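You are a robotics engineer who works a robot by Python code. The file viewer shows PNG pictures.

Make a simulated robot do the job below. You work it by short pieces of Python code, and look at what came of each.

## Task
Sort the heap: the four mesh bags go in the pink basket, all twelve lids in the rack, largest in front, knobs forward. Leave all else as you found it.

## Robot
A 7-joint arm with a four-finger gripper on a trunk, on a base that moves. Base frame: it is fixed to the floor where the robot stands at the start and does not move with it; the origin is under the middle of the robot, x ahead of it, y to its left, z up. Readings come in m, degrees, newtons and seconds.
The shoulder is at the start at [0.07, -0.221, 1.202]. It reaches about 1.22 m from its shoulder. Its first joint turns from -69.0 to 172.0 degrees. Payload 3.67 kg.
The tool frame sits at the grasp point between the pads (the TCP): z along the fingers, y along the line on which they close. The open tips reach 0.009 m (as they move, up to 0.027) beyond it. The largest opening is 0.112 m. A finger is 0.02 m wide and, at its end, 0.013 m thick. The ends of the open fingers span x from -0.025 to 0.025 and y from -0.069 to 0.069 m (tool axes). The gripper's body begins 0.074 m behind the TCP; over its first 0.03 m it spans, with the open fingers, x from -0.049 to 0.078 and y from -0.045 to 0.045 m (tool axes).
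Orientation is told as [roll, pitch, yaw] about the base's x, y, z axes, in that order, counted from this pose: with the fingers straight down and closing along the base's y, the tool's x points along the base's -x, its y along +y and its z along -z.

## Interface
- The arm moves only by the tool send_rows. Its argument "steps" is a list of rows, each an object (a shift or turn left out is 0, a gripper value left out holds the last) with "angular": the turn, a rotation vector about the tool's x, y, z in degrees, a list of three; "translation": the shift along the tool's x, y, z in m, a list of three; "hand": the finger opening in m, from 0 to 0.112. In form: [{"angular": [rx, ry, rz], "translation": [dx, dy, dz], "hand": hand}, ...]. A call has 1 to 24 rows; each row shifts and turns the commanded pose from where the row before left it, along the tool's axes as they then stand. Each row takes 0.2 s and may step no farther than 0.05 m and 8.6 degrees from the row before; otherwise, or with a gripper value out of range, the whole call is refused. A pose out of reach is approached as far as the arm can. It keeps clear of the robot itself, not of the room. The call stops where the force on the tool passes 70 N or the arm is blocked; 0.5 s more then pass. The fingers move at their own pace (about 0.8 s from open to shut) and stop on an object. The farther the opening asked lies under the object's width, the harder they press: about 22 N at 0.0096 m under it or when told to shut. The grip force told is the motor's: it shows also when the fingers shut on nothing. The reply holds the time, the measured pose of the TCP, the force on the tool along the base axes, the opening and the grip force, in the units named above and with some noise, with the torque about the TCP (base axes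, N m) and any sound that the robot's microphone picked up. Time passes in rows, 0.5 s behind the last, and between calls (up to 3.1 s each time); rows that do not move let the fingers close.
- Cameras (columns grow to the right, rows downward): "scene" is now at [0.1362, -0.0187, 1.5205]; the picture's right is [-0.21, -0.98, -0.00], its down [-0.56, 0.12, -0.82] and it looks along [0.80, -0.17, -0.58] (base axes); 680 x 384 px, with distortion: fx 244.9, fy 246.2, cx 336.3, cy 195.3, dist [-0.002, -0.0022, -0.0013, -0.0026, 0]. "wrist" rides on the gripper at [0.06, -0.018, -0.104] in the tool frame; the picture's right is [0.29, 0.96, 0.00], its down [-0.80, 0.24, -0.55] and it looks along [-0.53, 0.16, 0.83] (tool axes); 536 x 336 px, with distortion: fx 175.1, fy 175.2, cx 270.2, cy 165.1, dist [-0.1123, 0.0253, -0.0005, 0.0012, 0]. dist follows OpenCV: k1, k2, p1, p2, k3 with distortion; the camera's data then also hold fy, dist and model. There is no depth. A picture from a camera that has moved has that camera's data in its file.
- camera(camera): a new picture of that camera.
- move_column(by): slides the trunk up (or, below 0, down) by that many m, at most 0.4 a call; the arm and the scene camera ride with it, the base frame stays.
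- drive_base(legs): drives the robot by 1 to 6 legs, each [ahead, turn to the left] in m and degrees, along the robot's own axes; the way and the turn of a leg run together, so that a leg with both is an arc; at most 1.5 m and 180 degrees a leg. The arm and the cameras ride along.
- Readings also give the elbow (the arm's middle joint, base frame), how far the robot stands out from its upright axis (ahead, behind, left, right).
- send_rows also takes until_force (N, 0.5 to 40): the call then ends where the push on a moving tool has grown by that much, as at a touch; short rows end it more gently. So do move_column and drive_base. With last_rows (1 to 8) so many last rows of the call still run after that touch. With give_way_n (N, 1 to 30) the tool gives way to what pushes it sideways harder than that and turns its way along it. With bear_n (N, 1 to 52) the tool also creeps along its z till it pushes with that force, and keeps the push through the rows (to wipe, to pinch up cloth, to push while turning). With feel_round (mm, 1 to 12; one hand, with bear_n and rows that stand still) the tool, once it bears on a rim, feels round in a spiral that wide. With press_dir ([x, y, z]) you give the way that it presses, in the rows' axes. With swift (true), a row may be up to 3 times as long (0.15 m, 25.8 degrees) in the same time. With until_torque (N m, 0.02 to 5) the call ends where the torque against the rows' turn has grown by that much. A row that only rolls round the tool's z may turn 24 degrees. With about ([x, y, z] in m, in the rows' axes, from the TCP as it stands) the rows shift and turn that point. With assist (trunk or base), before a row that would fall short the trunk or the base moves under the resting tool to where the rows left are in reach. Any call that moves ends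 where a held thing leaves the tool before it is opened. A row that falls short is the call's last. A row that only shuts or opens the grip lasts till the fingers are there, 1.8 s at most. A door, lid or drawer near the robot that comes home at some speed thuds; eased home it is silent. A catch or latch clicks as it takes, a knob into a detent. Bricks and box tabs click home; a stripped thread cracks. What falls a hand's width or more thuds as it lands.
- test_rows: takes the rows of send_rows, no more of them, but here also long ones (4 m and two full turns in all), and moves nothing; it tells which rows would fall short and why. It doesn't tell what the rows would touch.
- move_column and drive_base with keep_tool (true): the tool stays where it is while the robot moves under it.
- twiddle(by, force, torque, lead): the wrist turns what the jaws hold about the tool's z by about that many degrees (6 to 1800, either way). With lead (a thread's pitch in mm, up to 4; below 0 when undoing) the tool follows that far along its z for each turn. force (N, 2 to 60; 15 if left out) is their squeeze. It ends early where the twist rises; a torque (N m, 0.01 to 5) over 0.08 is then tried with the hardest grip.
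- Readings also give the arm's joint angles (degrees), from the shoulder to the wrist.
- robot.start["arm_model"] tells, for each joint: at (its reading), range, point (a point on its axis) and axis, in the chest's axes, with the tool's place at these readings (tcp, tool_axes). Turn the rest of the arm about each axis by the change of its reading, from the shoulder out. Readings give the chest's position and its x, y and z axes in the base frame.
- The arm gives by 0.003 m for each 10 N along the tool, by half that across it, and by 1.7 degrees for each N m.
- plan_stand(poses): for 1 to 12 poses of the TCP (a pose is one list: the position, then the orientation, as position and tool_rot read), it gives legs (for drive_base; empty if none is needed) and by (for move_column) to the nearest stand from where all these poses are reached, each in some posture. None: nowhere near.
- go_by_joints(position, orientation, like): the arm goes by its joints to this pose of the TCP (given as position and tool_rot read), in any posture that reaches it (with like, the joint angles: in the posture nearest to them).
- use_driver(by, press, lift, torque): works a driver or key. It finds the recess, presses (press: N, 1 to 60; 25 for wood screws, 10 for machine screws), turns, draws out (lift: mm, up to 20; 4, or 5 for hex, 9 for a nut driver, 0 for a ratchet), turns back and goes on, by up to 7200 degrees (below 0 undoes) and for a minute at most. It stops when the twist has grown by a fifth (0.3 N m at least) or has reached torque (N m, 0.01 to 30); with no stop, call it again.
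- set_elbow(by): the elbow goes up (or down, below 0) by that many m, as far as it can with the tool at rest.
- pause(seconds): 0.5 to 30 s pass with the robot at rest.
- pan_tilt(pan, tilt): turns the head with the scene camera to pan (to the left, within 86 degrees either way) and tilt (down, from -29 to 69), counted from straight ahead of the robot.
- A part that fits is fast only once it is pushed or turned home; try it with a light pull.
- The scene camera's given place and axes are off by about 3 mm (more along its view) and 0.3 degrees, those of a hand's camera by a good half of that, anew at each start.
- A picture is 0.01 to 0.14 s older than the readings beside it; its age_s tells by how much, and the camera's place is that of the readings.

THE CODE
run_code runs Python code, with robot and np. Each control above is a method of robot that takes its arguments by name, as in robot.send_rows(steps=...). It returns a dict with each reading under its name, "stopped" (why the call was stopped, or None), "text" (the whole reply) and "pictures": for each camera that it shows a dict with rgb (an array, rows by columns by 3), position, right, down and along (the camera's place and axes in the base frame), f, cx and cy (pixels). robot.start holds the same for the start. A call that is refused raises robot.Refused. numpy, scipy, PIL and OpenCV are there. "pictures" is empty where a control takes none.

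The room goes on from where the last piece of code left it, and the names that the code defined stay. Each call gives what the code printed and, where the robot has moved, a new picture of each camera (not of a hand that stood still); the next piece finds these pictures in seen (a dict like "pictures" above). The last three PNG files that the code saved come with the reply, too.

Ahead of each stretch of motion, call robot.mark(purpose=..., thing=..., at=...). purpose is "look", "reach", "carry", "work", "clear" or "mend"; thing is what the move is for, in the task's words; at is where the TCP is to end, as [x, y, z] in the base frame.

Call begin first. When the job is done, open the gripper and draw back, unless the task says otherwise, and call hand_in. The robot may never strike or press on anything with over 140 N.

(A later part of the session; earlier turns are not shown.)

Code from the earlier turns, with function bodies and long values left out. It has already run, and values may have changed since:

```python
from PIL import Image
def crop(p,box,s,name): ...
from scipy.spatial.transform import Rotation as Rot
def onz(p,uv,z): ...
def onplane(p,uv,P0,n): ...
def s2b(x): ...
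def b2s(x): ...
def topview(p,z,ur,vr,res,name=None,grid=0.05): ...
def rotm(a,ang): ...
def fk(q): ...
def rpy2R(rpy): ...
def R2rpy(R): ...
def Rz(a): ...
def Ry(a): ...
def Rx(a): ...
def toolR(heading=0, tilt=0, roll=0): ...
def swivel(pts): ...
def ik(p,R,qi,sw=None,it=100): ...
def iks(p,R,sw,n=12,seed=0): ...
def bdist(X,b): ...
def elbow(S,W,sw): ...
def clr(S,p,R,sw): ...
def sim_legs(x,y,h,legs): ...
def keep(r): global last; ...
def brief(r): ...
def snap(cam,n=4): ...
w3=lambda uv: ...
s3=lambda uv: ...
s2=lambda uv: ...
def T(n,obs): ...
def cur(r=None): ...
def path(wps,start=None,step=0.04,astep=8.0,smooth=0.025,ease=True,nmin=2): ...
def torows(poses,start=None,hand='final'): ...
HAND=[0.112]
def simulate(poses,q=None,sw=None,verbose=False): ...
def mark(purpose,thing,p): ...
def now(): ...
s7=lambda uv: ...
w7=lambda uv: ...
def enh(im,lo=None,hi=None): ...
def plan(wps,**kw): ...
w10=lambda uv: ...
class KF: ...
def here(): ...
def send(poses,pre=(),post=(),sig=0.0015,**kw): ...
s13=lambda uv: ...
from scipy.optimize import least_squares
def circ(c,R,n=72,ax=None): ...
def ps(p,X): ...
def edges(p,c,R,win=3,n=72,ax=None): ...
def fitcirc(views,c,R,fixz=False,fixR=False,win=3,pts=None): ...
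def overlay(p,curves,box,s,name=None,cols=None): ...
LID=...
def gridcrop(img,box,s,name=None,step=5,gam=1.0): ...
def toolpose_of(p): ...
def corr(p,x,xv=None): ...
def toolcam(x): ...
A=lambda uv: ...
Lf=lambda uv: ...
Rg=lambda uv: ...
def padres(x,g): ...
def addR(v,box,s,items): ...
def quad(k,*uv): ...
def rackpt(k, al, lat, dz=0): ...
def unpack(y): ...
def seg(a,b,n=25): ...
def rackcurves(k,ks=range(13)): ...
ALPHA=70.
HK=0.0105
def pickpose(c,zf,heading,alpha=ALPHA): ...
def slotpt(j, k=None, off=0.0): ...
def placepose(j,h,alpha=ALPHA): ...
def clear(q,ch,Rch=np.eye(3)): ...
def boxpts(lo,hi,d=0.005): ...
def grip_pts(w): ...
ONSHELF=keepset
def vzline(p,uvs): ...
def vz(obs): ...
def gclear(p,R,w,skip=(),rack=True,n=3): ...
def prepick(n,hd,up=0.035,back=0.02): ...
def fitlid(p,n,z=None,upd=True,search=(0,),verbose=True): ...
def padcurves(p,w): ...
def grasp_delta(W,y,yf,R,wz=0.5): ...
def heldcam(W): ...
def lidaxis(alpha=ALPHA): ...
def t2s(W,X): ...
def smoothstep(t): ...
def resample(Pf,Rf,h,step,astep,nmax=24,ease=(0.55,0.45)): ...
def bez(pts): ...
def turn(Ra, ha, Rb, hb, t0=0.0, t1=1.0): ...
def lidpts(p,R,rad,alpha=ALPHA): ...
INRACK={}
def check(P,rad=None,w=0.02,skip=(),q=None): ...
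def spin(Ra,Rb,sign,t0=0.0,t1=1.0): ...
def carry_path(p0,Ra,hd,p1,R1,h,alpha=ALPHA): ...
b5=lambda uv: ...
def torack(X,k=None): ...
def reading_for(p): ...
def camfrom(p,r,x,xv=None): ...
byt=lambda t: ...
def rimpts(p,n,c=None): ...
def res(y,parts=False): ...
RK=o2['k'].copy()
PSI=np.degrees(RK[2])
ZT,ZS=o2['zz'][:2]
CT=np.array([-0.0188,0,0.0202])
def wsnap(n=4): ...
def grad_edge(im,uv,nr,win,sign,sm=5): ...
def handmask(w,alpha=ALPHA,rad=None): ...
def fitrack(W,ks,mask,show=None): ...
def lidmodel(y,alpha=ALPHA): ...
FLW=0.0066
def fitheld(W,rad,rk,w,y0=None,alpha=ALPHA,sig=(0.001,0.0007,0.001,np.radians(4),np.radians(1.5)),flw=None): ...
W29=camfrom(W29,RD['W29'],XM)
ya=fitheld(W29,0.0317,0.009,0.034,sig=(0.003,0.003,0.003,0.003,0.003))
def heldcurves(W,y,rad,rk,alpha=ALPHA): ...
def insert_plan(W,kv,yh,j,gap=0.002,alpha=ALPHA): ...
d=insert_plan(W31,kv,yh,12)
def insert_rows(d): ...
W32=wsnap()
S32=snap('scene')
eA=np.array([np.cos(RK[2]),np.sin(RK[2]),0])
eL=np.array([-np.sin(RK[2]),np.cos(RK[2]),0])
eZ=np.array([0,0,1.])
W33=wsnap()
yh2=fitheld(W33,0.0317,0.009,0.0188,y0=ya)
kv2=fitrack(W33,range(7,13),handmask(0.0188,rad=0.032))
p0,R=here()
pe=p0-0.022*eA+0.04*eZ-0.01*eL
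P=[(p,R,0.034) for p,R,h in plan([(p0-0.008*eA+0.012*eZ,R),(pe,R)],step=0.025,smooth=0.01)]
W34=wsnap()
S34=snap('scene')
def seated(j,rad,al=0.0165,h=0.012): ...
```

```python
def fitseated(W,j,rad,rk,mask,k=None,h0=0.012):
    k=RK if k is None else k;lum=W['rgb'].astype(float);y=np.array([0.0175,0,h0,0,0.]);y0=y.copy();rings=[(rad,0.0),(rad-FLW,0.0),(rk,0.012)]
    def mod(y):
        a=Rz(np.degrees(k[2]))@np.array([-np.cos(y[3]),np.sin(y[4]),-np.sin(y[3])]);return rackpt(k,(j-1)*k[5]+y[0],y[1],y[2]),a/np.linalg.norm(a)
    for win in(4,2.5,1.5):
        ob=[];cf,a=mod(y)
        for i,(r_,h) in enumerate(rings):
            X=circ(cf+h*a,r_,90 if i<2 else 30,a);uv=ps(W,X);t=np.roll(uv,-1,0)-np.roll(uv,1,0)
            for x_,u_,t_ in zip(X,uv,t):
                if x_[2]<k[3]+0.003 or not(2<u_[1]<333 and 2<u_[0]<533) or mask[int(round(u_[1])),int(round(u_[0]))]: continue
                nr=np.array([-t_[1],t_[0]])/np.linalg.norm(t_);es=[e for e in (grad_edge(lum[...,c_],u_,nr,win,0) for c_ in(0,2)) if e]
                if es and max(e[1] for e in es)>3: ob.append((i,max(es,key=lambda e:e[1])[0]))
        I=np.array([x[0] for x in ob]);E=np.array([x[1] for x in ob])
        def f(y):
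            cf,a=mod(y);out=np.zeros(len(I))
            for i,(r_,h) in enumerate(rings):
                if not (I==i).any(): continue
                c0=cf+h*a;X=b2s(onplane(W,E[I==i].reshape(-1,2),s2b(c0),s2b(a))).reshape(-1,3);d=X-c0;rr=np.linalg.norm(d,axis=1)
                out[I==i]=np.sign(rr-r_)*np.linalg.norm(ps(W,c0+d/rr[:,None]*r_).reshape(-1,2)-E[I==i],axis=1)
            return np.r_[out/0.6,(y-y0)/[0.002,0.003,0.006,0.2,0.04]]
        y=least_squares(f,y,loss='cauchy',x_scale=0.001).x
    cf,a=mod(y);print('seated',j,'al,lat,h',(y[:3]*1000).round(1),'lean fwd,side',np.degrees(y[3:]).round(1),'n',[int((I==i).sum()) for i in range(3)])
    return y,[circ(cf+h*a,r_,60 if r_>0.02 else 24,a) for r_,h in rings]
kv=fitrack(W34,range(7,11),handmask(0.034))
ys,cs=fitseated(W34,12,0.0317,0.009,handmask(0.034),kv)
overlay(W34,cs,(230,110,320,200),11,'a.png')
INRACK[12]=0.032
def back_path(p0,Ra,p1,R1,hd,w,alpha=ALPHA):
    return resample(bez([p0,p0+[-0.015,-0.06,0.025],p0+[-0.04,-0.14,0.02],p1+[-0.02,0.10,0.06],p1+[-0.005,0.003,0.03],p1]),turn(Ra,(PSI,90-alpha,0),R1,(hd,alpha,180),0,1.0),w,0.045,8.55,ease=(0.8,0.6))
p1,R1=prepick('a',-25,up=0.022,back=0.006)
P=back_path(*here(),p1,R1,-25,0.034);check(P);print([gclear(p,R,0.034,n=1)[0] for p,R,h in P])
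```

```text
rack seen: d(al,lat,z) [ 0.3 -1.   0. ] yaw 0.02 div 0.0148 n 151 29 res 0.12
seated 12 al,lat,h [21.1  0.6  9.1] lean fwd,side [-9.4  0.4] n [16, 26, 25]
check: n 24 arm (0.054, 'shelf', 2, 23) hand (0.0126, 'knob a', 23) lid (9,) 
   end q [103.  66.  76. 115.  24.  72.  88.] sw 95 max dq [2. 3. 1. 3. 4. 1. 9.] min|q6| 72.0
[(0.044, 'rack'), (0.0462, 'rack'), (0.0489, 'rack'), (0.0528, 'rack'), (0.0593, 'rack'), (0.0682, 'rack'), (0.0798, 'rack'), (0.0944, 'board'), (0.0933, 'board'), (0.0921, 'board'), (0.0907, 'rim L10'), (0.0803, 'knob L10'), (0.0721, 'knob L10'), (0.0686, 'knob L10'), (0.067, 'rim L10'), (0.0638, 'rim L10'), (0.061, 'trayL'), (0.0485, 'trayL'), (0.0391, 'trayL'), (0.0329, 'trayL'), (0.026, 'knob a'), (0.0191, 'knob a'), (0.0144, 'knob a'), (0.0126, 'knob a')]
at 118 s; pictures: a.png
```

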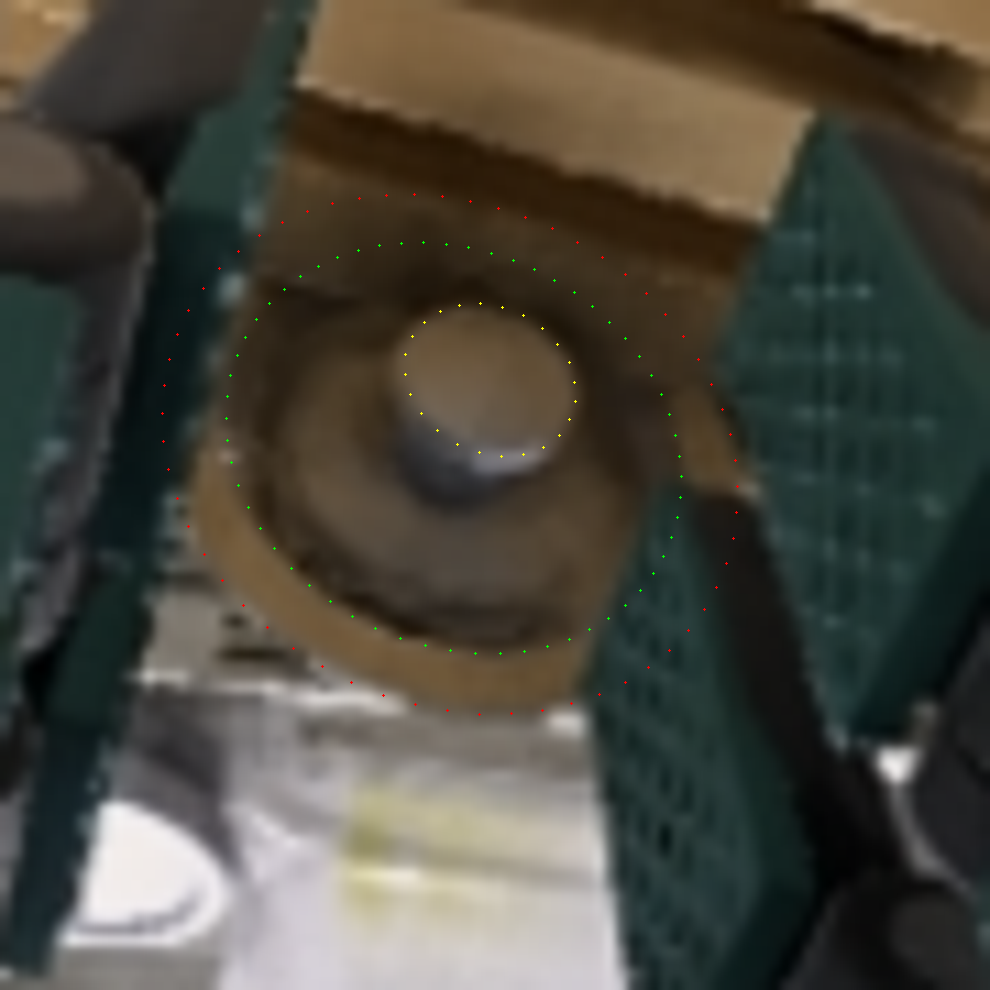

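```python
KN={0.032:0.009,0.037:0.010,0.042:0.011,0.047:0.012,0.052:0.013}
def seelid(n,w,W=None,show=None,alpha=ALPHA):
    """lid's knob centre as seen now (shelf axes, tied to this reading)"""
    W=W or wsnap();rad=LID[n][2]-0.0003;z=ZS if n[0]=='L' else ZT;m=handmask(w);lum=W['rgb'].astype(float);rk=KN[LID[n][2]]
    rings=[(rad,0.0),(rad-FLW,0.0)];best=None
    for du,dv in((0,0),(0.003,0),(-0.003,0),(0,0.003),(0,-0.003)):
        c=np.r_[np.array(LID[n][:2])+[du,dv],z]
        for win in(3,1.5):
            ob=[]
            for i,(r_,h) in enumerate(rings):
                uv=ps(W,circ(c+[0,0,h],r_,90));t=np.roll(uv,-1,0)-np.roll(uv,1,0)
                for u_,t_ in zip(uv,t):
                    if not(2<u_[1]<333 and 2<u_[0]<533) or m[int(round(u_[1])),int(round(u_[0]))]: continue
                    nr=np.array([-t_[1],t_[0]])/np.linalg.norm(t_);es=[e for e in (grad_edge(lum[...,c_],u_,nr,win,0) for c_ in(0,2)) if e]
                    if es and max(e[1] for e in es)>3: ob.append((r_,max(es,key=lambda e:e[1])[0]))
            Rr=np.array([x[0] for x in ob]);E=np.array([x[1] for x in ob]);inner=Rr<rad-0.001
            def f(y):
                X=b2s(onz(W,E,y[2]));d=X[:,:2]-y[:2];rr=np.linalg.norm(d,axis=1);R_=Rr+inner*y[3];Y=X.copy();Y[:,:2]=y[:2]+d*(R_/rr)[:,None]
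                return np.r_[np.sign(rr-R_)*np.linalg.norm(ps(W,Y)-E,axis=1)/0.6,(y[2]-z)/0.0004,y[3]/0.0005]
            s_=least_squares(f,np.r_[c,0],loss='cauchy',x_scale=0.001);c=s_.x[:3]
        sc=(np.abs(s_.fun[:-2])<1).sum()
        if best is None or sc>best[0]: best=(sc,c,len(E),s_.x[3])
    sc,c,ne,di=best;dl=c+[0,0,HK]-t2s(W,CT)
    print('lid',n,'inl',sc,'/',ne,'at',c,'vs map',((c-np.r_[LID[n][:2],z])*1000).round(1),'inner',round(di*1000,1),'to go',(dl*1000).round(1))
    if show: overlay(W,[circ(c,rad),circ(c,rad-FLW+di),circ(c+[0,0,0.012],rk,30)],(200,100,340,240),6,show)
    return c,dl,W,sc
mark('reach','6 cm lid',pickpose(LID['a'],ZT,-25)[0])
r=send(P,sig=0.001)
c,dl,Wa,sc=seelid('a',0.034,show='a.png')
Sx=snap('scene');crop(Sx,(240,105,320,165),10,'b.png')
```

```text
t 122.8 pos_s [ 1.0363 -0.1414  0.9711] rpy [1.0, 69.9, 141.1] F [0.3, 0.4, 0.5] w 0.0337 gf 0.2 stopped None
   q [103.2, 66.8, 76.3, 115.1, 23.9, 72.5, 87.1] elbow_s [ 0.501 -0.383  1.075] chest_s [0.194 0.302 1.029]
    ["joints allow a turn about the tool's z of: [90.0, -360.0]"]
   sw 95 clear (0.056, 'shelf', 2) err [-0.0021 -0.002   0.0018] [-0.3  0.2 -0.2] kf-meas [ 0.0012  0.0017 -0.0008]
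lid a inl 79 / 95 at [ 1.0541 -0.1482  0.9122] vs map [-1.1 -0.9 -0. ] inner -0.2 to go [  6.5  -1.3 -23.8]
at 123 s; pictures: scene, wrist, a.png, b.png
```

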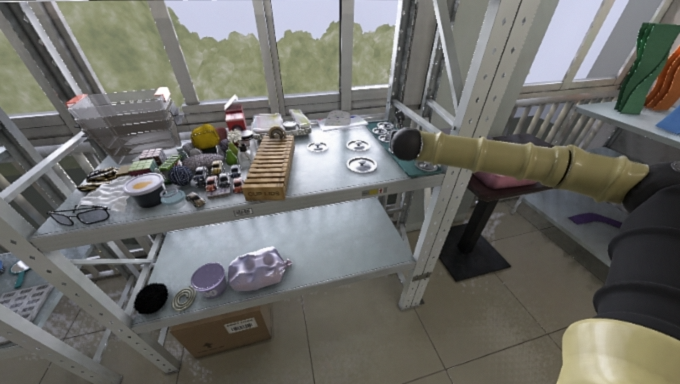

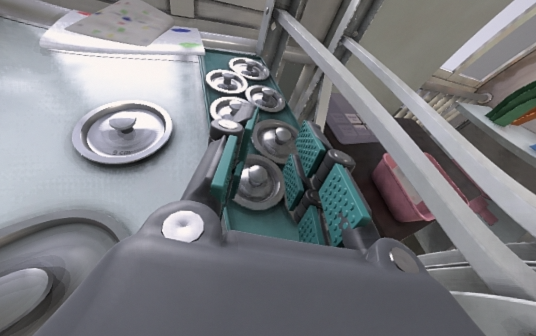

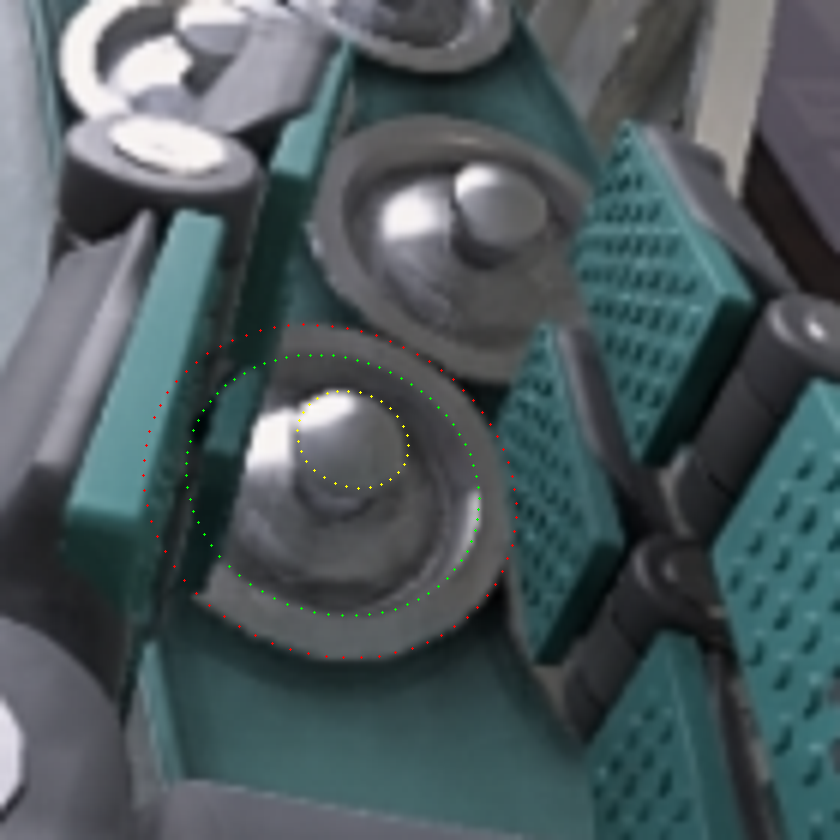

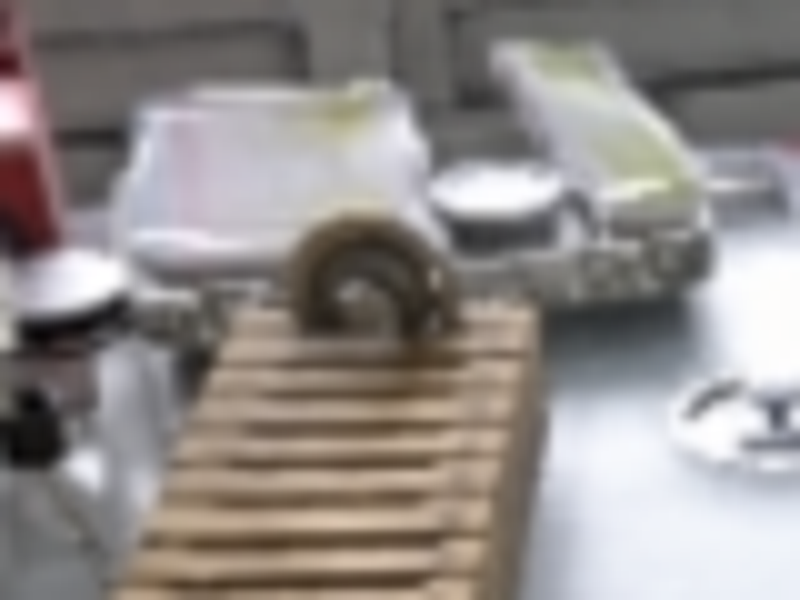

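```python
def descend(n,hd,dl,w,alpha=ALPHA):
    p0,R=here();Rt=toolR(hd,alpha,180);Rn=Rt@cur()[1].T@R if False else Rt
    d=dl-(Rn-R)@CT
    P=[(p0+d*[0.6,0.6,0.3],Rn,w),(p0+d*[1,1,0.7],Rn,w),(p0+d*[1,1,0.92],Rn,w),(p0+d,Rn,w)]
    r=send(P,sig=0.0007)
    return seelid(n,w,show='a.png')
c,dl,Wg,sc=descend('a',-25,dl,0.034)
def slotpt(j,k=None,off=0.0): k=RK if k is None else k;return rackpt(k,(j-1)*k[5]+off,0)
def hoverpose(j,rad,alpha=ALPHA,al=0.0195):
    R=toolR(PSI,90-alpha,0);return slotpt(j,off=al-HK)+[0,0,rad+0.012]-R@CT,R
def carry_full(p0,Ra,hd,p1,R1,h,alpha=ALPHA,astep=10.0):
    while True:
        P=resample(bez([p0,p0+[0,0,0.05],p0+[0.0,0.06,0.10],(p0+p1)/2+[-0.02,0.02,0.07],p1+[-0.05,-0.08,0.035],p1+[-0.008,0,0.025],p1]),turn(Ra,(hd,alpha,180),R1,(PSI,90-alpha,0),0.07,0.96),h,0.04,astep,ease=(0.35,0.3))
        if len(P)<=23: return P
        astep+=0.2
ONSHELF.discard('a')
p1,R1=hoverpose(11,0.032);P=carry_full(*here(),-25,p1,R1,0.009);check(P[1:],0.032)
rows=torows(P,here());print([(round(np.linalg.norm(x['translation']),3),round(np.linalg.norm(x['angular']),1)) for x in rows]);print([round(float(lidpts(p,R,0.032)[:,2].min()),3) for p,R,h in P])
```

```text
t 123.9 pos_s [ 1.0455 -0.1406  0.9457] rpy [0.7, 69.9, 141.1] F [0.3, 1.4, -0.1] w 0.0337 gf 0.0 stopped None
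   q [101.5, 66.0, 75.2, 114.1, 21.8, 71.5, 89.1] elbow_s [ 0.505 -0.379  1.07 ] chest_s [0.194 0.302 1.029]
    ["joints allow a turn about the tool's z of: [90.0, -360.0]"]
   sw 96 clear (0.03, 'shelf', 2) err [ 0.0015  0.0005 -0.0008] [-0.2  0.2  0. ] kf-meas [-0.0008 -0.0004  0.0005]
lid a inl 51 / 64 at [ 1.0565 -0.1461  0.9121] vs map [ 1.2  1.2 -0.1] inner -0.3 to go [-0.3 -0.2  1.5]
check: n 21 arm (0.064, 'upper', 1, 15) hand (0.0035, 'racked 12', 20) lid (0.0067, 'knobs', 0) 
   end q [ 113.   19.   73.   74.   95.   79. -114.] sw 110 max dq [ 3.  3.  1.  3.  5.  1. 11.] min|q6| 72.0
[(np.float64(0.014), np.float64(0.0)), (np.float64(0.02), np.float64(7.9)), (np.float64(0.017), np.float64(9.8)), (np.float64(0.019), np.float64(9.8)), (np.float64(0.022), np.float64(9.8)), (np.float64(0.024), np.float64(9.8)), (np.float64(0.026), np.float64(9.8)), (np.float64(0.028), np.float64(9.8)), (np.float64(0.029), np.float64(9.8)), (np.float64(0.03), np.float64(9.8)), (np.float64(0.03), np.float64(9.8)), (np.float64(0.03), np.float64(9.8)), (np.float64(0.029), np.float64(9.8)), (np.float64(0.028), np.float64(9.8)), (np.float64(0.026), np.float64(9.8)), (np.float64(0.024), np.float64(9.8)), (np.float64(0.021), np.float64(9.8)), (np.float64(0.019), np.float64(9.8)), (np.float64(0.016), np.float64(9.8)), (np.float64(0.013), np.float64(9.8)), (np.float64(0.01), np.float64(9.8)), (np.float64(0.008), np.float64(1.3))]
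[0.919, 0.933, 0.941, 0.95, 0.958, 0.966, 0.972, 0.977, 0.982, 0.986, 0.989, 0.992, 0.994, 0.994, 0.994, 0.992, 0.99, 0.986, 0.981, 0.976, 0.969, 0.962]
at 124 s; pictures: scene, wrist, a.png
```

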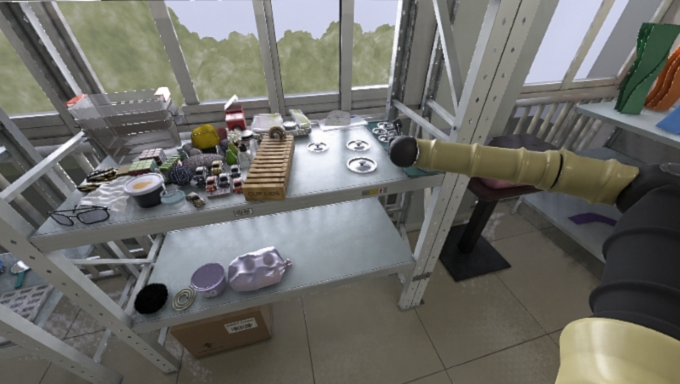

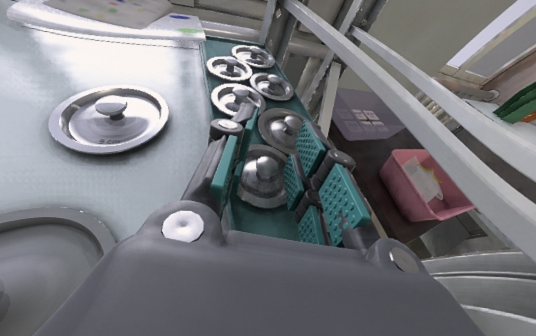

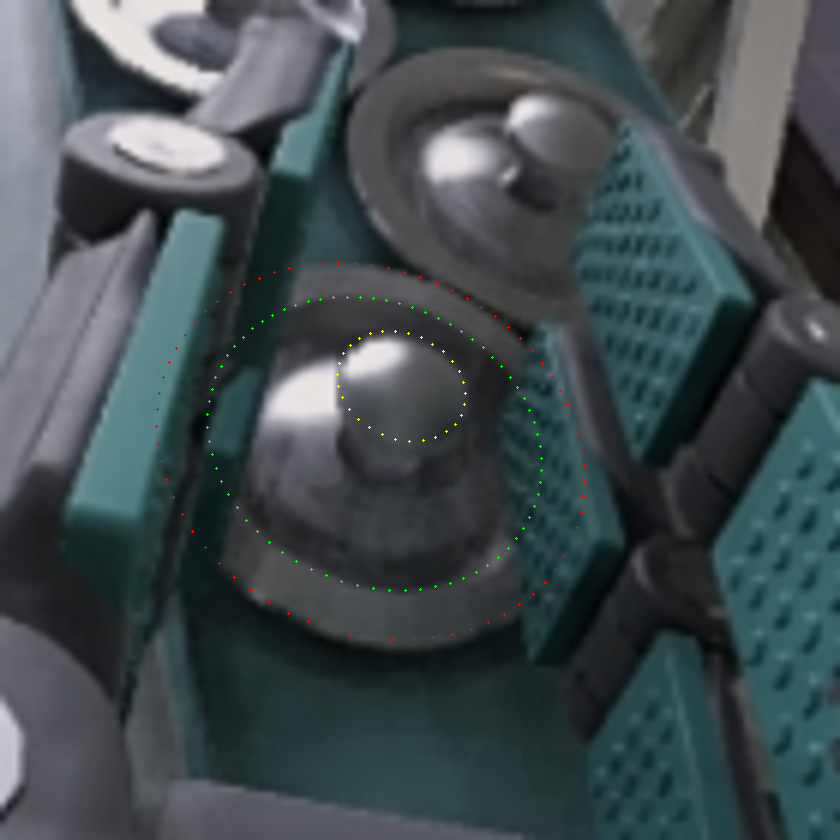

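```python
ya=fitheld(W29,0.0317,0.009,0.034,sig=(0.003,0.003,0.003,0.003,0.003))
y2=fitheld(Wg,0.0317,0.009,0.034,y0=ya,sig=(0.003,0.003,0.003,0.003,0.003))
y3=fitheld(Wg,0.0317,0.009,0.034,y0=ya,sig=(0.001,0.001,0.001,0.1,0.05))
a=gridcrop(enh(W29['rgb'],10,170),(235,130,295,215),12,gam=0.8);b=gridcrop(enh(Wg['rgb'],10,170),(235,130,295,215),12,gam=0.8)
Image.fromarray(np.hstack([a,b])).save('a.png');print(last['moment'])
```

```text
held: shift [ 1.7 -0.6 -0.7] pitch,side [ 0.1 -0.1] n [44, 53, 14] res [np.float64(0.19), np.float64(-0.03), np.float64(-0.56)]
held: shift [ 1.2  1.4 -1. ] pitch,side [ 0.1 -2.1] n [44, 53, 14] res [np.float64(-0.01), np.float64(0.0), np.float64(-0.68)]
held: shift [ 0.8  1.4 -0.9] pitch,side [ 0.7 -2.1] n [43, 52, 15] res [np.float64(-0.01), np.float64(0.02), np.float64(-0.43)]
[0.01, 0.0, 0.0]
at 124 s; pictures: a.png
```

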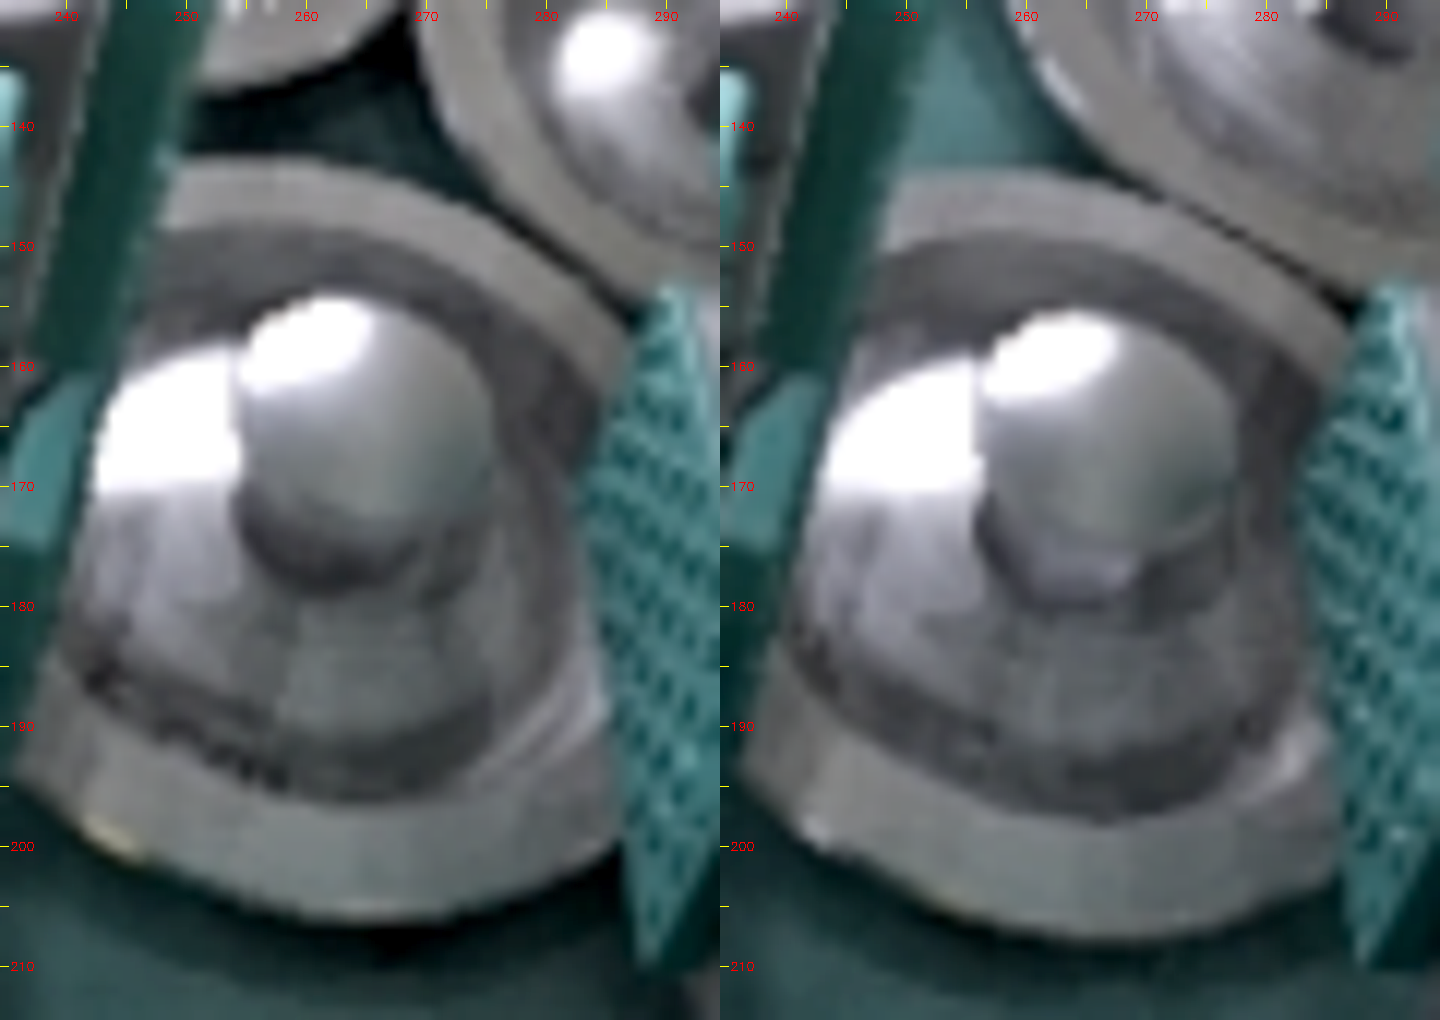

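```python
def carry(n,hd,j,w_grip,alpha=ALPHA,dl=None):
    rad=LID[n][2];ONSHELF.discard(n);p1,R1=hoverpose(j,rad,alpha);P=carry_full(*here(),hd,p1,R1,w_grip,alpha)
    if len(P)>22: P=carry_full(*here(),hd,p1,R1,w_grip,alpha,astep=10.5)
    q,w=check(P[1:],rad)
    assert w>0.002 and len(P)<=22
    mark('carry','%d cm lid'%round(rad*200-0.4),p1-[0,0,0.023])
    return send(P,pre=[dict(hand=w_grip),dict()],sig=0.001,swift=True)
def look_slot(n,j,y0,alpha=ALPHA):
    rad=LID[n][2];W=wsnap();w=last['gripper_width'];rk=KN[rad]
    yh=fitheld(W,rad-0.0003,rk,w,y0=y0,alpha=alpha);ks=range(max(0,j-5),j+1)
    kv=fitrack(W,ks,handmask(w,alpha,rad=rad))
    overlay(W,rackcurves(kv,ks)+heldcurves(W,yh,rad-0.0003,rk,alpha),(175,40,385,240),5,'a.png',[(255,0,0),(0,255,0)]*len(ks)+[(0,255,255)]*3)
    return W,kv,yh
y0=np.array([0.0012,0,0,0.01,0])
r=carry('a',-25,11,0.009)
Wh,kv,yh=look_slot('a',11,y0);d=insert_plan(Wh,kv,yh,11)
```

```text
check: n 21 arm (0.064, 'upper', 1, 15) hand (0.0035, 'racked 12', 20) lid (0.0067, 'knobs', 0) 
   end q [ 113.   19.   73.   74.   95.   79. -114.] sw 110 max dq [ 3.  3.  1.  3.  5.  1. 11.] min|q6| 72.0
t 130.1 pos_s [1.1301 0.2852 1.0067] rpy [-0.1, -19.9, -27.4] F [-0.4, -0.1, 0.0] w 0.0186 gf 17.5 stopped None
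   q [113.1, 19.1, 73.6, 74.3, 94.9, 80.0, -113.5] elbow_s [ 0.731 -0.057  1.215] chest_s [0.195 0.303 1.027]
    ["joints allow a turn about the tool's z of: [290.0, -50.0]"]
   sw 110 clear (0.08, 'upper', 1) err [ 0.0014 -0.0004 -0.0002] [-0.1  0.1 -0.1] kf-meas [-0.001   0.0003  0.0001]
held: shift [ 0.7 -0.8  0.3] pitch,side [0.7 0.1] n [17, 22, 6] res [np.float64(0.23), np.float64(-0.18), np.float64(-0.25)]
rack seen: d(al,lat,z) [1.2 0.7 0.2] yaw -0.03 div 0.0148 n 142 33 res 0.12
lid at [ 0.2696 -0.0011  0.0429] axis deg [-0.   0.8] move [-0.0011  0.0011 -0.0216] centre then 0.0214
at 130 s; pictures: scene, wrist, a.png
```

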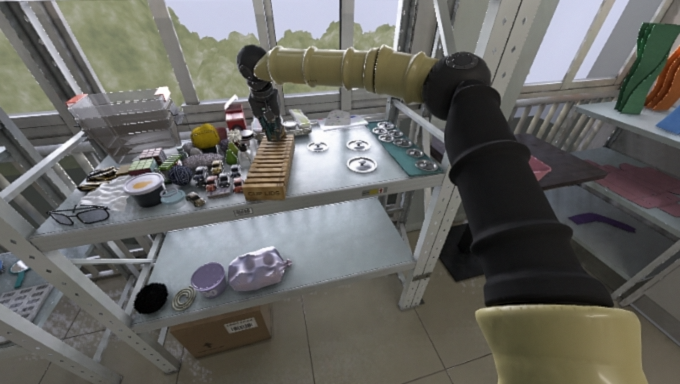

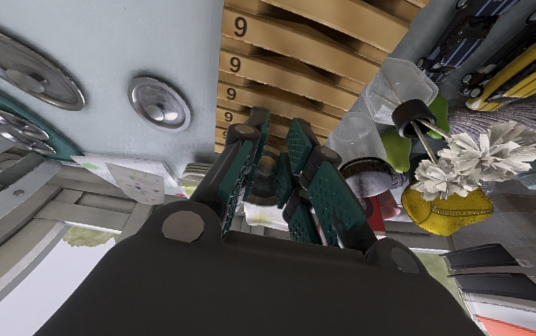

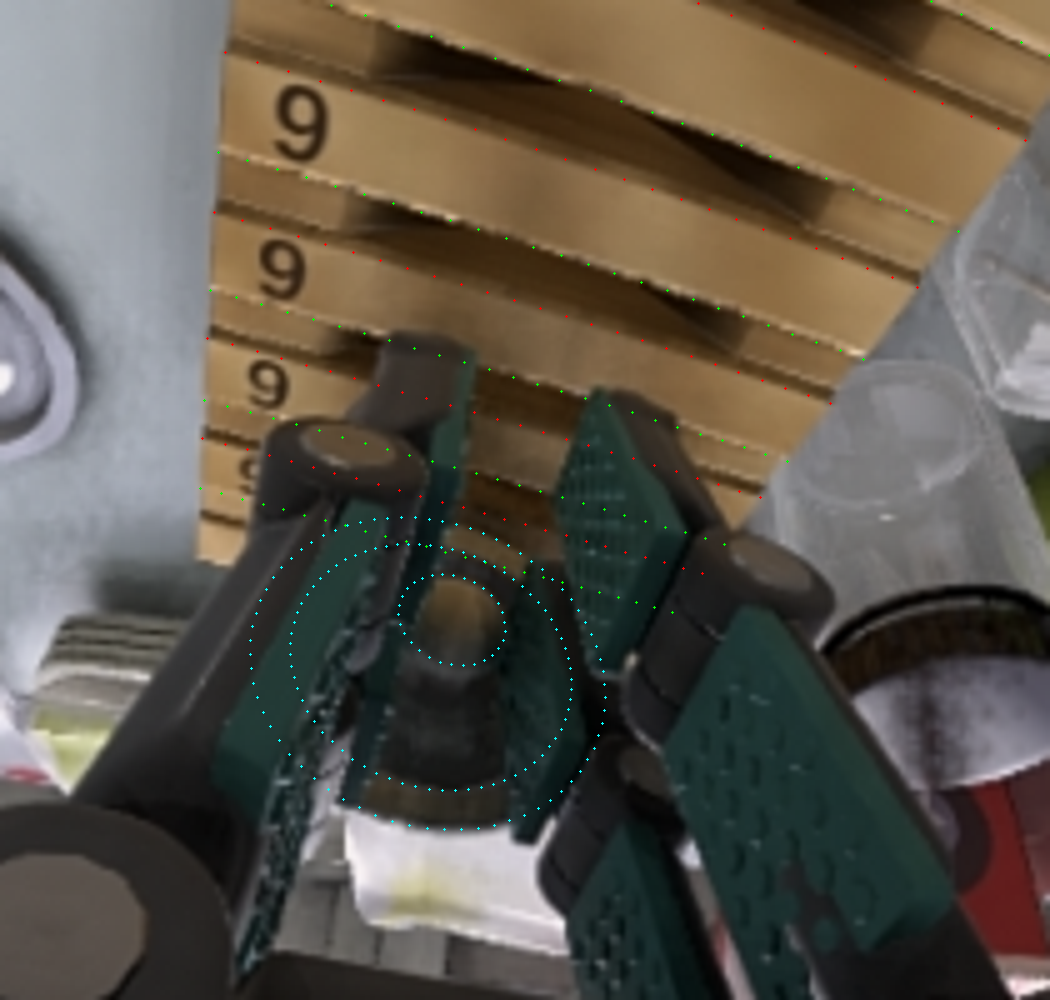

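```python
def insert(W,kv,yh,j,rad,gap=0.002,alpha=ALPHA,al_in=0.0185,al_end=0.0162,force=3.5,hmin=0.0):
    cf,a=lidmodel(yh,alpha);cf=cf*[1,0.3,1];Y=torack(t2s(W,cf),kv);ax_=(W['tR']@a)@Rz(np.degrees(kv[2]))
    zc=torack(t2s(W,[0.0245,0,0.0258]),kv)[2];dz=max(gap-zc,hmin-Y[2]);base=(j-1)*kv[5]-Y[0]
    n=int(np.ceil(-dz/0.005+0.4));p0,R=here();P=[]
    # turn out any rest of yaw and pitch of the lid about the knob
    rv=np.cross(ax_,[-1,0,0])*[0,1,1];rv=rv if np.degrees(np.linalg.norm(rv))>1.2 else rv*0
    dR=Rot.from_rotvec(Rz(np.degrees(kv[2]))@rv).as_matrix();Rn=dR@R;lean=(ax_[2] if not rv.any() else 0)
    for i in range(1,n+1):
        z=dz*(i-0.4)/(n-0.4);depth=rad-(Y[2]+z)
        al=np.interp(depth,[0.001,0.006],[al_in,al_end])+base+0.02*lean
        P.append((p0+R@cf-Rn@cf+al*eA-Y[1]*eL+z*eZ,Rn,HAND[0]))
    print('insert: lid at',Y,'axis',np.degrees(ax_[1:]).round(1),'turn',np.degrees(rv).round(1),'end h',round(Y[2]+dz,4))
    mark('carry','%d cm lid'%round(rad*200-0.4),P[-1][0])
    r=send(P,sig=0.0007,until_force=force)
    W2=wsnap();w=last['gripper_width'];y2=fitheld(W2,rad-0.0003,KN[rad],w,y0=yh,alpha=alpha);k2=fitrack(W2,range(max(0,j-5),j+1),handmask(w,alpha,rad=rad))
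    cf,a=lidmodel(y2,alpha);Y=torack(t2s(W2,cf*[1,0.3,1]),k2);Y[0]-=(j-1)*k2[5];print('now in slot',j,'al,lat,h',(Y*1000).round(1),'depth',round((rad-Y[2])*1000,1))
    crop(W2,(175,60,385,240),5,'a.png')
    return r,Y
r,Y=insert(Wh,kv,yh,11,0.032)
```

```text
insert: lid at [ 0.2696 -0.0011  0.0429] axis [-0.   0.8] turn [-0. -0. -0.] end h 0.0214
t 132.1 pos_s [1.1276 0.285  0.9862] rpy [-0.1, -20.1, -27.4] F [1.2, -0.3, -0.6] w 0.0186 gf 18.5 stopped None
   q [112.2, 19.4, 72.9, 75.7, 94.0, 78.7, -112.2] elbow_s [ 0.733 -0.057  1.21 ] chest_s [0.195 0.303 1.027]
    ["joints allow a turn about the tool's z of: [280.0, -60.0]"]
   sw 110 clear (0.095, 'upper', 1) err [ 0.0009 -0.0022  0.0009] [-0.1 -0.1 -0.1] kf-meas [-0.0006  0.0015 -0.0006]
held: shift [ 0.3 -0.8  1. ] pitch,side [-0.8  0.3] n [9, 19, 6] res [np.float64(0.04), np.float64(-0.2), np.float64(-0.25)]
rack seen: d(al,lat,z) [-0.5 -0.8  1.1] yaw -0.1 div 0.0168 n 93 31 res 0.18
now in slot 11 al,lat,h [19.1 -0.2 21.3] depth 10.7
at 132 s; pictures: scene, wrist, a.png
```

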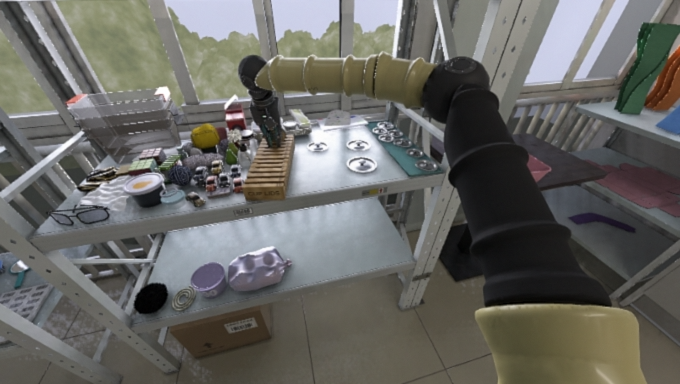

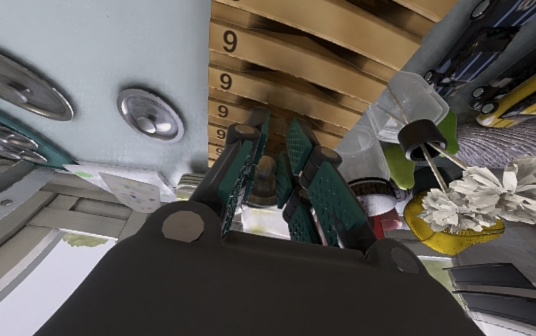

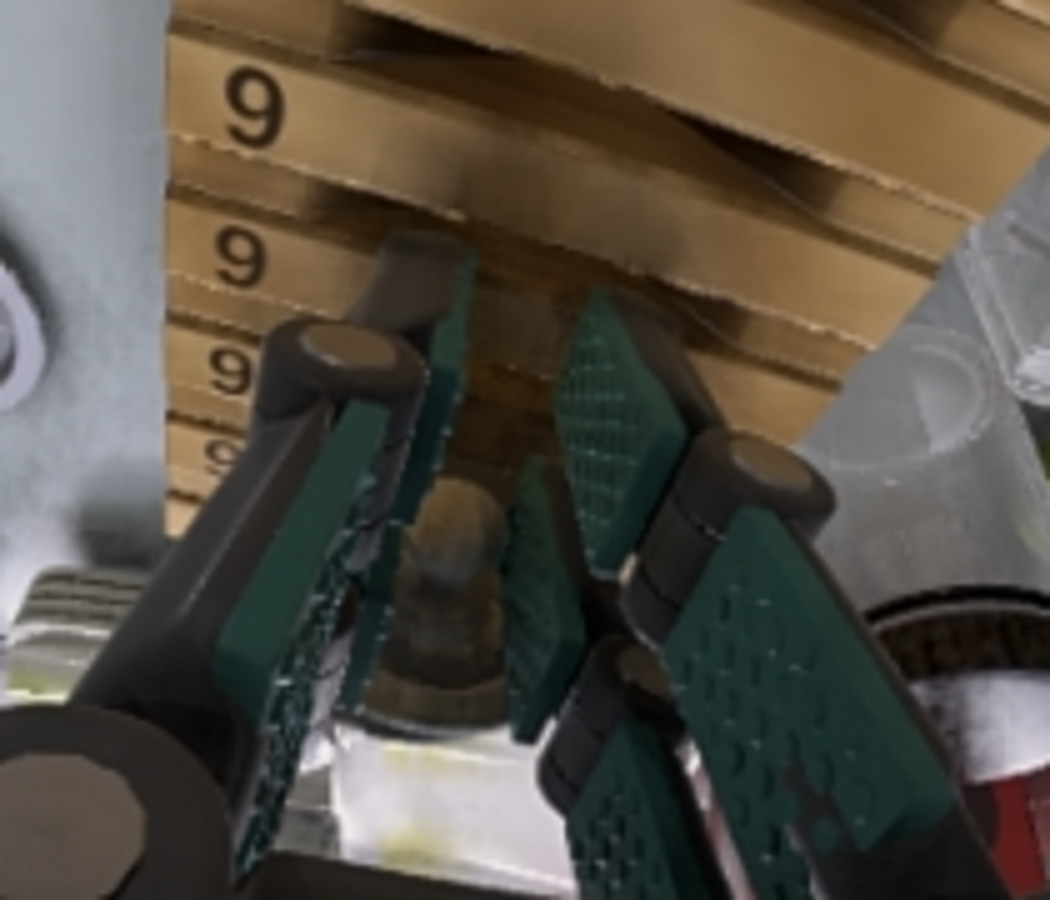

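```python
def release_and_go(j,rad,n,hd,w,alpha=ALPHA,alpha2=ALPHA,wrel=None,dry=False):
    INRACK[j]=rad;p0,Ra=here();p1,R1=prepick(n,hd,up=0.023,back=0.006) if alpha2==ALPHA else (pickpose(LID[n],ZS if n[0]=='L' else ZT,hd,alpha2)[0]+[0,0,0.023],toolR(hd,alpha2,180))
    wrel=wrel or w;astep=9.8
    while True:
        P=resample(bez([p0,p0-0.016*eA+0.03*eZ,p0-0.045*eA+0.06*eZ-0.01*eL,p0-0.04*eA+0.065*eZ-0.12*eL,p1+[-0.03,0.14,0.065],p1+[-0.01,0.01,0.04],p1]),turn(Ra,(PSI,90-alpha,0),R1,(hd,alpha2,180),0.12,0.96),lambda t:wrel if t<0.5 else w,0.04,astep,ease=(0.35,0.3))
        if len(P)<=23: break
        astep+=0.2
    print('first rows',[round(float(np.linalg.norm(b[0]-a[0])),3) for a,b in zip([(p0,)]+P[:4],P[:5])])
    check(P[:3],w=wrel);q,wc=check(P[2:],w=w)
    if dry: return P
    assert wc>0.004
    mark('clear','%d cm lid'%round(rad*200-0.4),P[2][0]) if False else mark('reach','%d cm lid'%round(LID[n][2]*200-0.4),p1-[0,0,0.023])
    return send(P,pre=[dict(hand=wrel)],sig=0.001,swift=True)
P=release_and_go(11,0.032,'c',-30,0.034,dry=True)
```

```text
first rows [0.014, 0.018, 0.009, 0.011, 0.013]
check: n 3 arm (0.07, 'upper', 1, 2) hand (0.0078, 'racked 11', 0) lid (9,) 
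   end q [116.  22.  72.  81.  92.  79. -93.] sw 111 max dq [ 2.  1.  1.  3.  2.  1. 11.] min|q6| 79.0
check: n 21 arm (0.047, 'post', 1, 20) hand (0.0135, 'knob c', 20) lid (9,) 
   end q [104.  56.  74.  99.  26.  71.  90.] sw 99 max dq [ 3.  2.  1.  2.  4.  1. 11.] min|q6| 71.0
at 132 s; pictures: none, as the robot has not moved
```

```python
SEAT={}
def letgo(j,rad,wrel,name='b.png'):
    mark('clear','%d cm lid'%round(rad*200-0.4),here()[0])
    r=send([],pre=[dict(hand=wrel)],sig=0.0007)
    W=wsnap();m=handmask(wrel);y,cs=fitseated(W,j,rad-0.0003,KN[rad],m,h0=0.011);SEAT[j]=y;INRACK[j]=rad
    overlay(W,cs,(205,100,325,240),6,name);return y
def goto_lid(n,hd,w,alpha=ALPHA,alpha2=ALPHA,dry=False):
    p0,Ra=here();p1,R1=pickpose(LID[n],ZS if n[0]=='L' else ZT,hd,alpha2);p1=p1+[0,0,0.023]-0.006*np.array([np.cos(np.radians(hd)),np.sin(np.radians(hd)),0])
    wrel=HAND[0];astep=9.3;lift=max(0,max(INRACK.values())-0.035)
    while True:
        P=resample(bez([p0,p0-0.016*eA+0.03*eZ,p0-0.045*eA+(0.06+lift)*eZ-0.01*eL,p0-0.04*eA+(0.065+lift)*eZ-0.12*eL,p1+[-0.03,0.14*min(1,(p0[1]-p1[1])/0.4),0.065],p1+[-0.01,0.01,0.04],p1]),turn(Ra,(PSI,90-alpha,0),R1,(hd,alpha2,180),0.1,0.96),lambda t:wrel if t<0.5 else w,0.032,astep,ease=(0.3,0.3))
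        if len(P)<=24: break
        astep+=0.2
    print('first rows',[round(float(np.linalg.norm(b[0]-a[0])),3) for a,b in zip([(p0,)]+P[:4],P[:5])],'astep',astep)
    q,w1=check(P[:3],w=wrel);q,wc=check(P[2:],w=w)
    if dry: return P
    assert wc>0.004 and w1>0.002
    mark('reach','%d cm lid'%round(LID[n][2]*200-0.4),p1-[0,0,0.023])
    r=send(P,sig=0.001,swift=True)
    return seelid(n,w,show='a.png',alpha=alpha2)
y=letgo(11,0.032,0.034)
if y[2]<0.016:
    c,dl,Wa,sc=goto_lid('c',-30,0.034)
    Sx=snap('scene');crop(Sx,(240,105,320,165),10,'c.png')
```

```text
t 132.7 pos_s [1.1263 0.2855 0.9864] rpy [-0.1, -20.1, -27.4] F [-0.5, -0.4, -0.5] w 0.0337 gf 0.0 stopped None
   q [112.3, 19.4, 73.0, 75.8, 94.0, 78.7, -112.2] elbow_s [ 0.73  -0.057  1.211] chest_s [0.194 0.303 1.027]
    ['mean force: [0.39, -0.5, -0.38]', "joints allow a turn about the tool's z of: [280.0, -60.0]"]
   sw 110 clear (0.094, 'upper', 1) err [-0.0007 -0.001   0.0008] [-0.1 -0.1 -0.1] kf-meas [ 0.0005  0.0007 -0.0006]
seated 11 al,lat,h [18.2 -0.9 10.2] lean fwd,side [-20.4  -0.5] n [17, 20, 30]
first rows [0.009, 0.017, 0.009, 0.01, 0.011] astep 9.3
check: n 3 arm (0.073, 'upper', 1, 2) hand (0.0057, 'racked 11', 0) lid (9,) 
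   end q [115.  21.  72.  81.  92.  79. -94.] sw 111 max dq [ 1.  1.  1.  2.  2.  1. 11.] min|q6| 79.0
check: n 22 arm (0.047, 'post', 1, 21) hand (0.0135, 'knob c', 21) lid (9,) 
   end q [104.  56.  74.  99.  26.  71.  90.] sw 99 max dq [ 2.  2.  1.  2.  4.  1. 10.] min|q6| 71.0
t 138.1 pos_s [ 1.142  -0.1385  0.9689] rpy [0.1, 69.9, 135.5] F [1.0, -1.1, 0.5] w 0.0337 gf 0.0 stopped None
   q [101.6, 55.8, 75.9, 99.0, 25.1, 71.4, 88.9] elbow_s [ 0.58  -0.328  1.088] chest_s [0.195 0.302 1.033]
    ["joints allow a turn about the tool's z of: [120.0, -360.0]"]
   sw 98 clear (0.046, 'post', 1) err [ 0.0024  0.0006 -0.0014] [0.  0.1 0. ] kf-meas [-0.0018 -0.0005  0.001 ]
lid c inl 76 / 82 at [ 1.1567 -0.1488  0.9122] vs map [ 1.  -0.4  0. ] inner -0.4 to go [  3.9  -4.  -21.6]
at 138 s; pictures: scene, wrist, b.png, a.png, c.png
```

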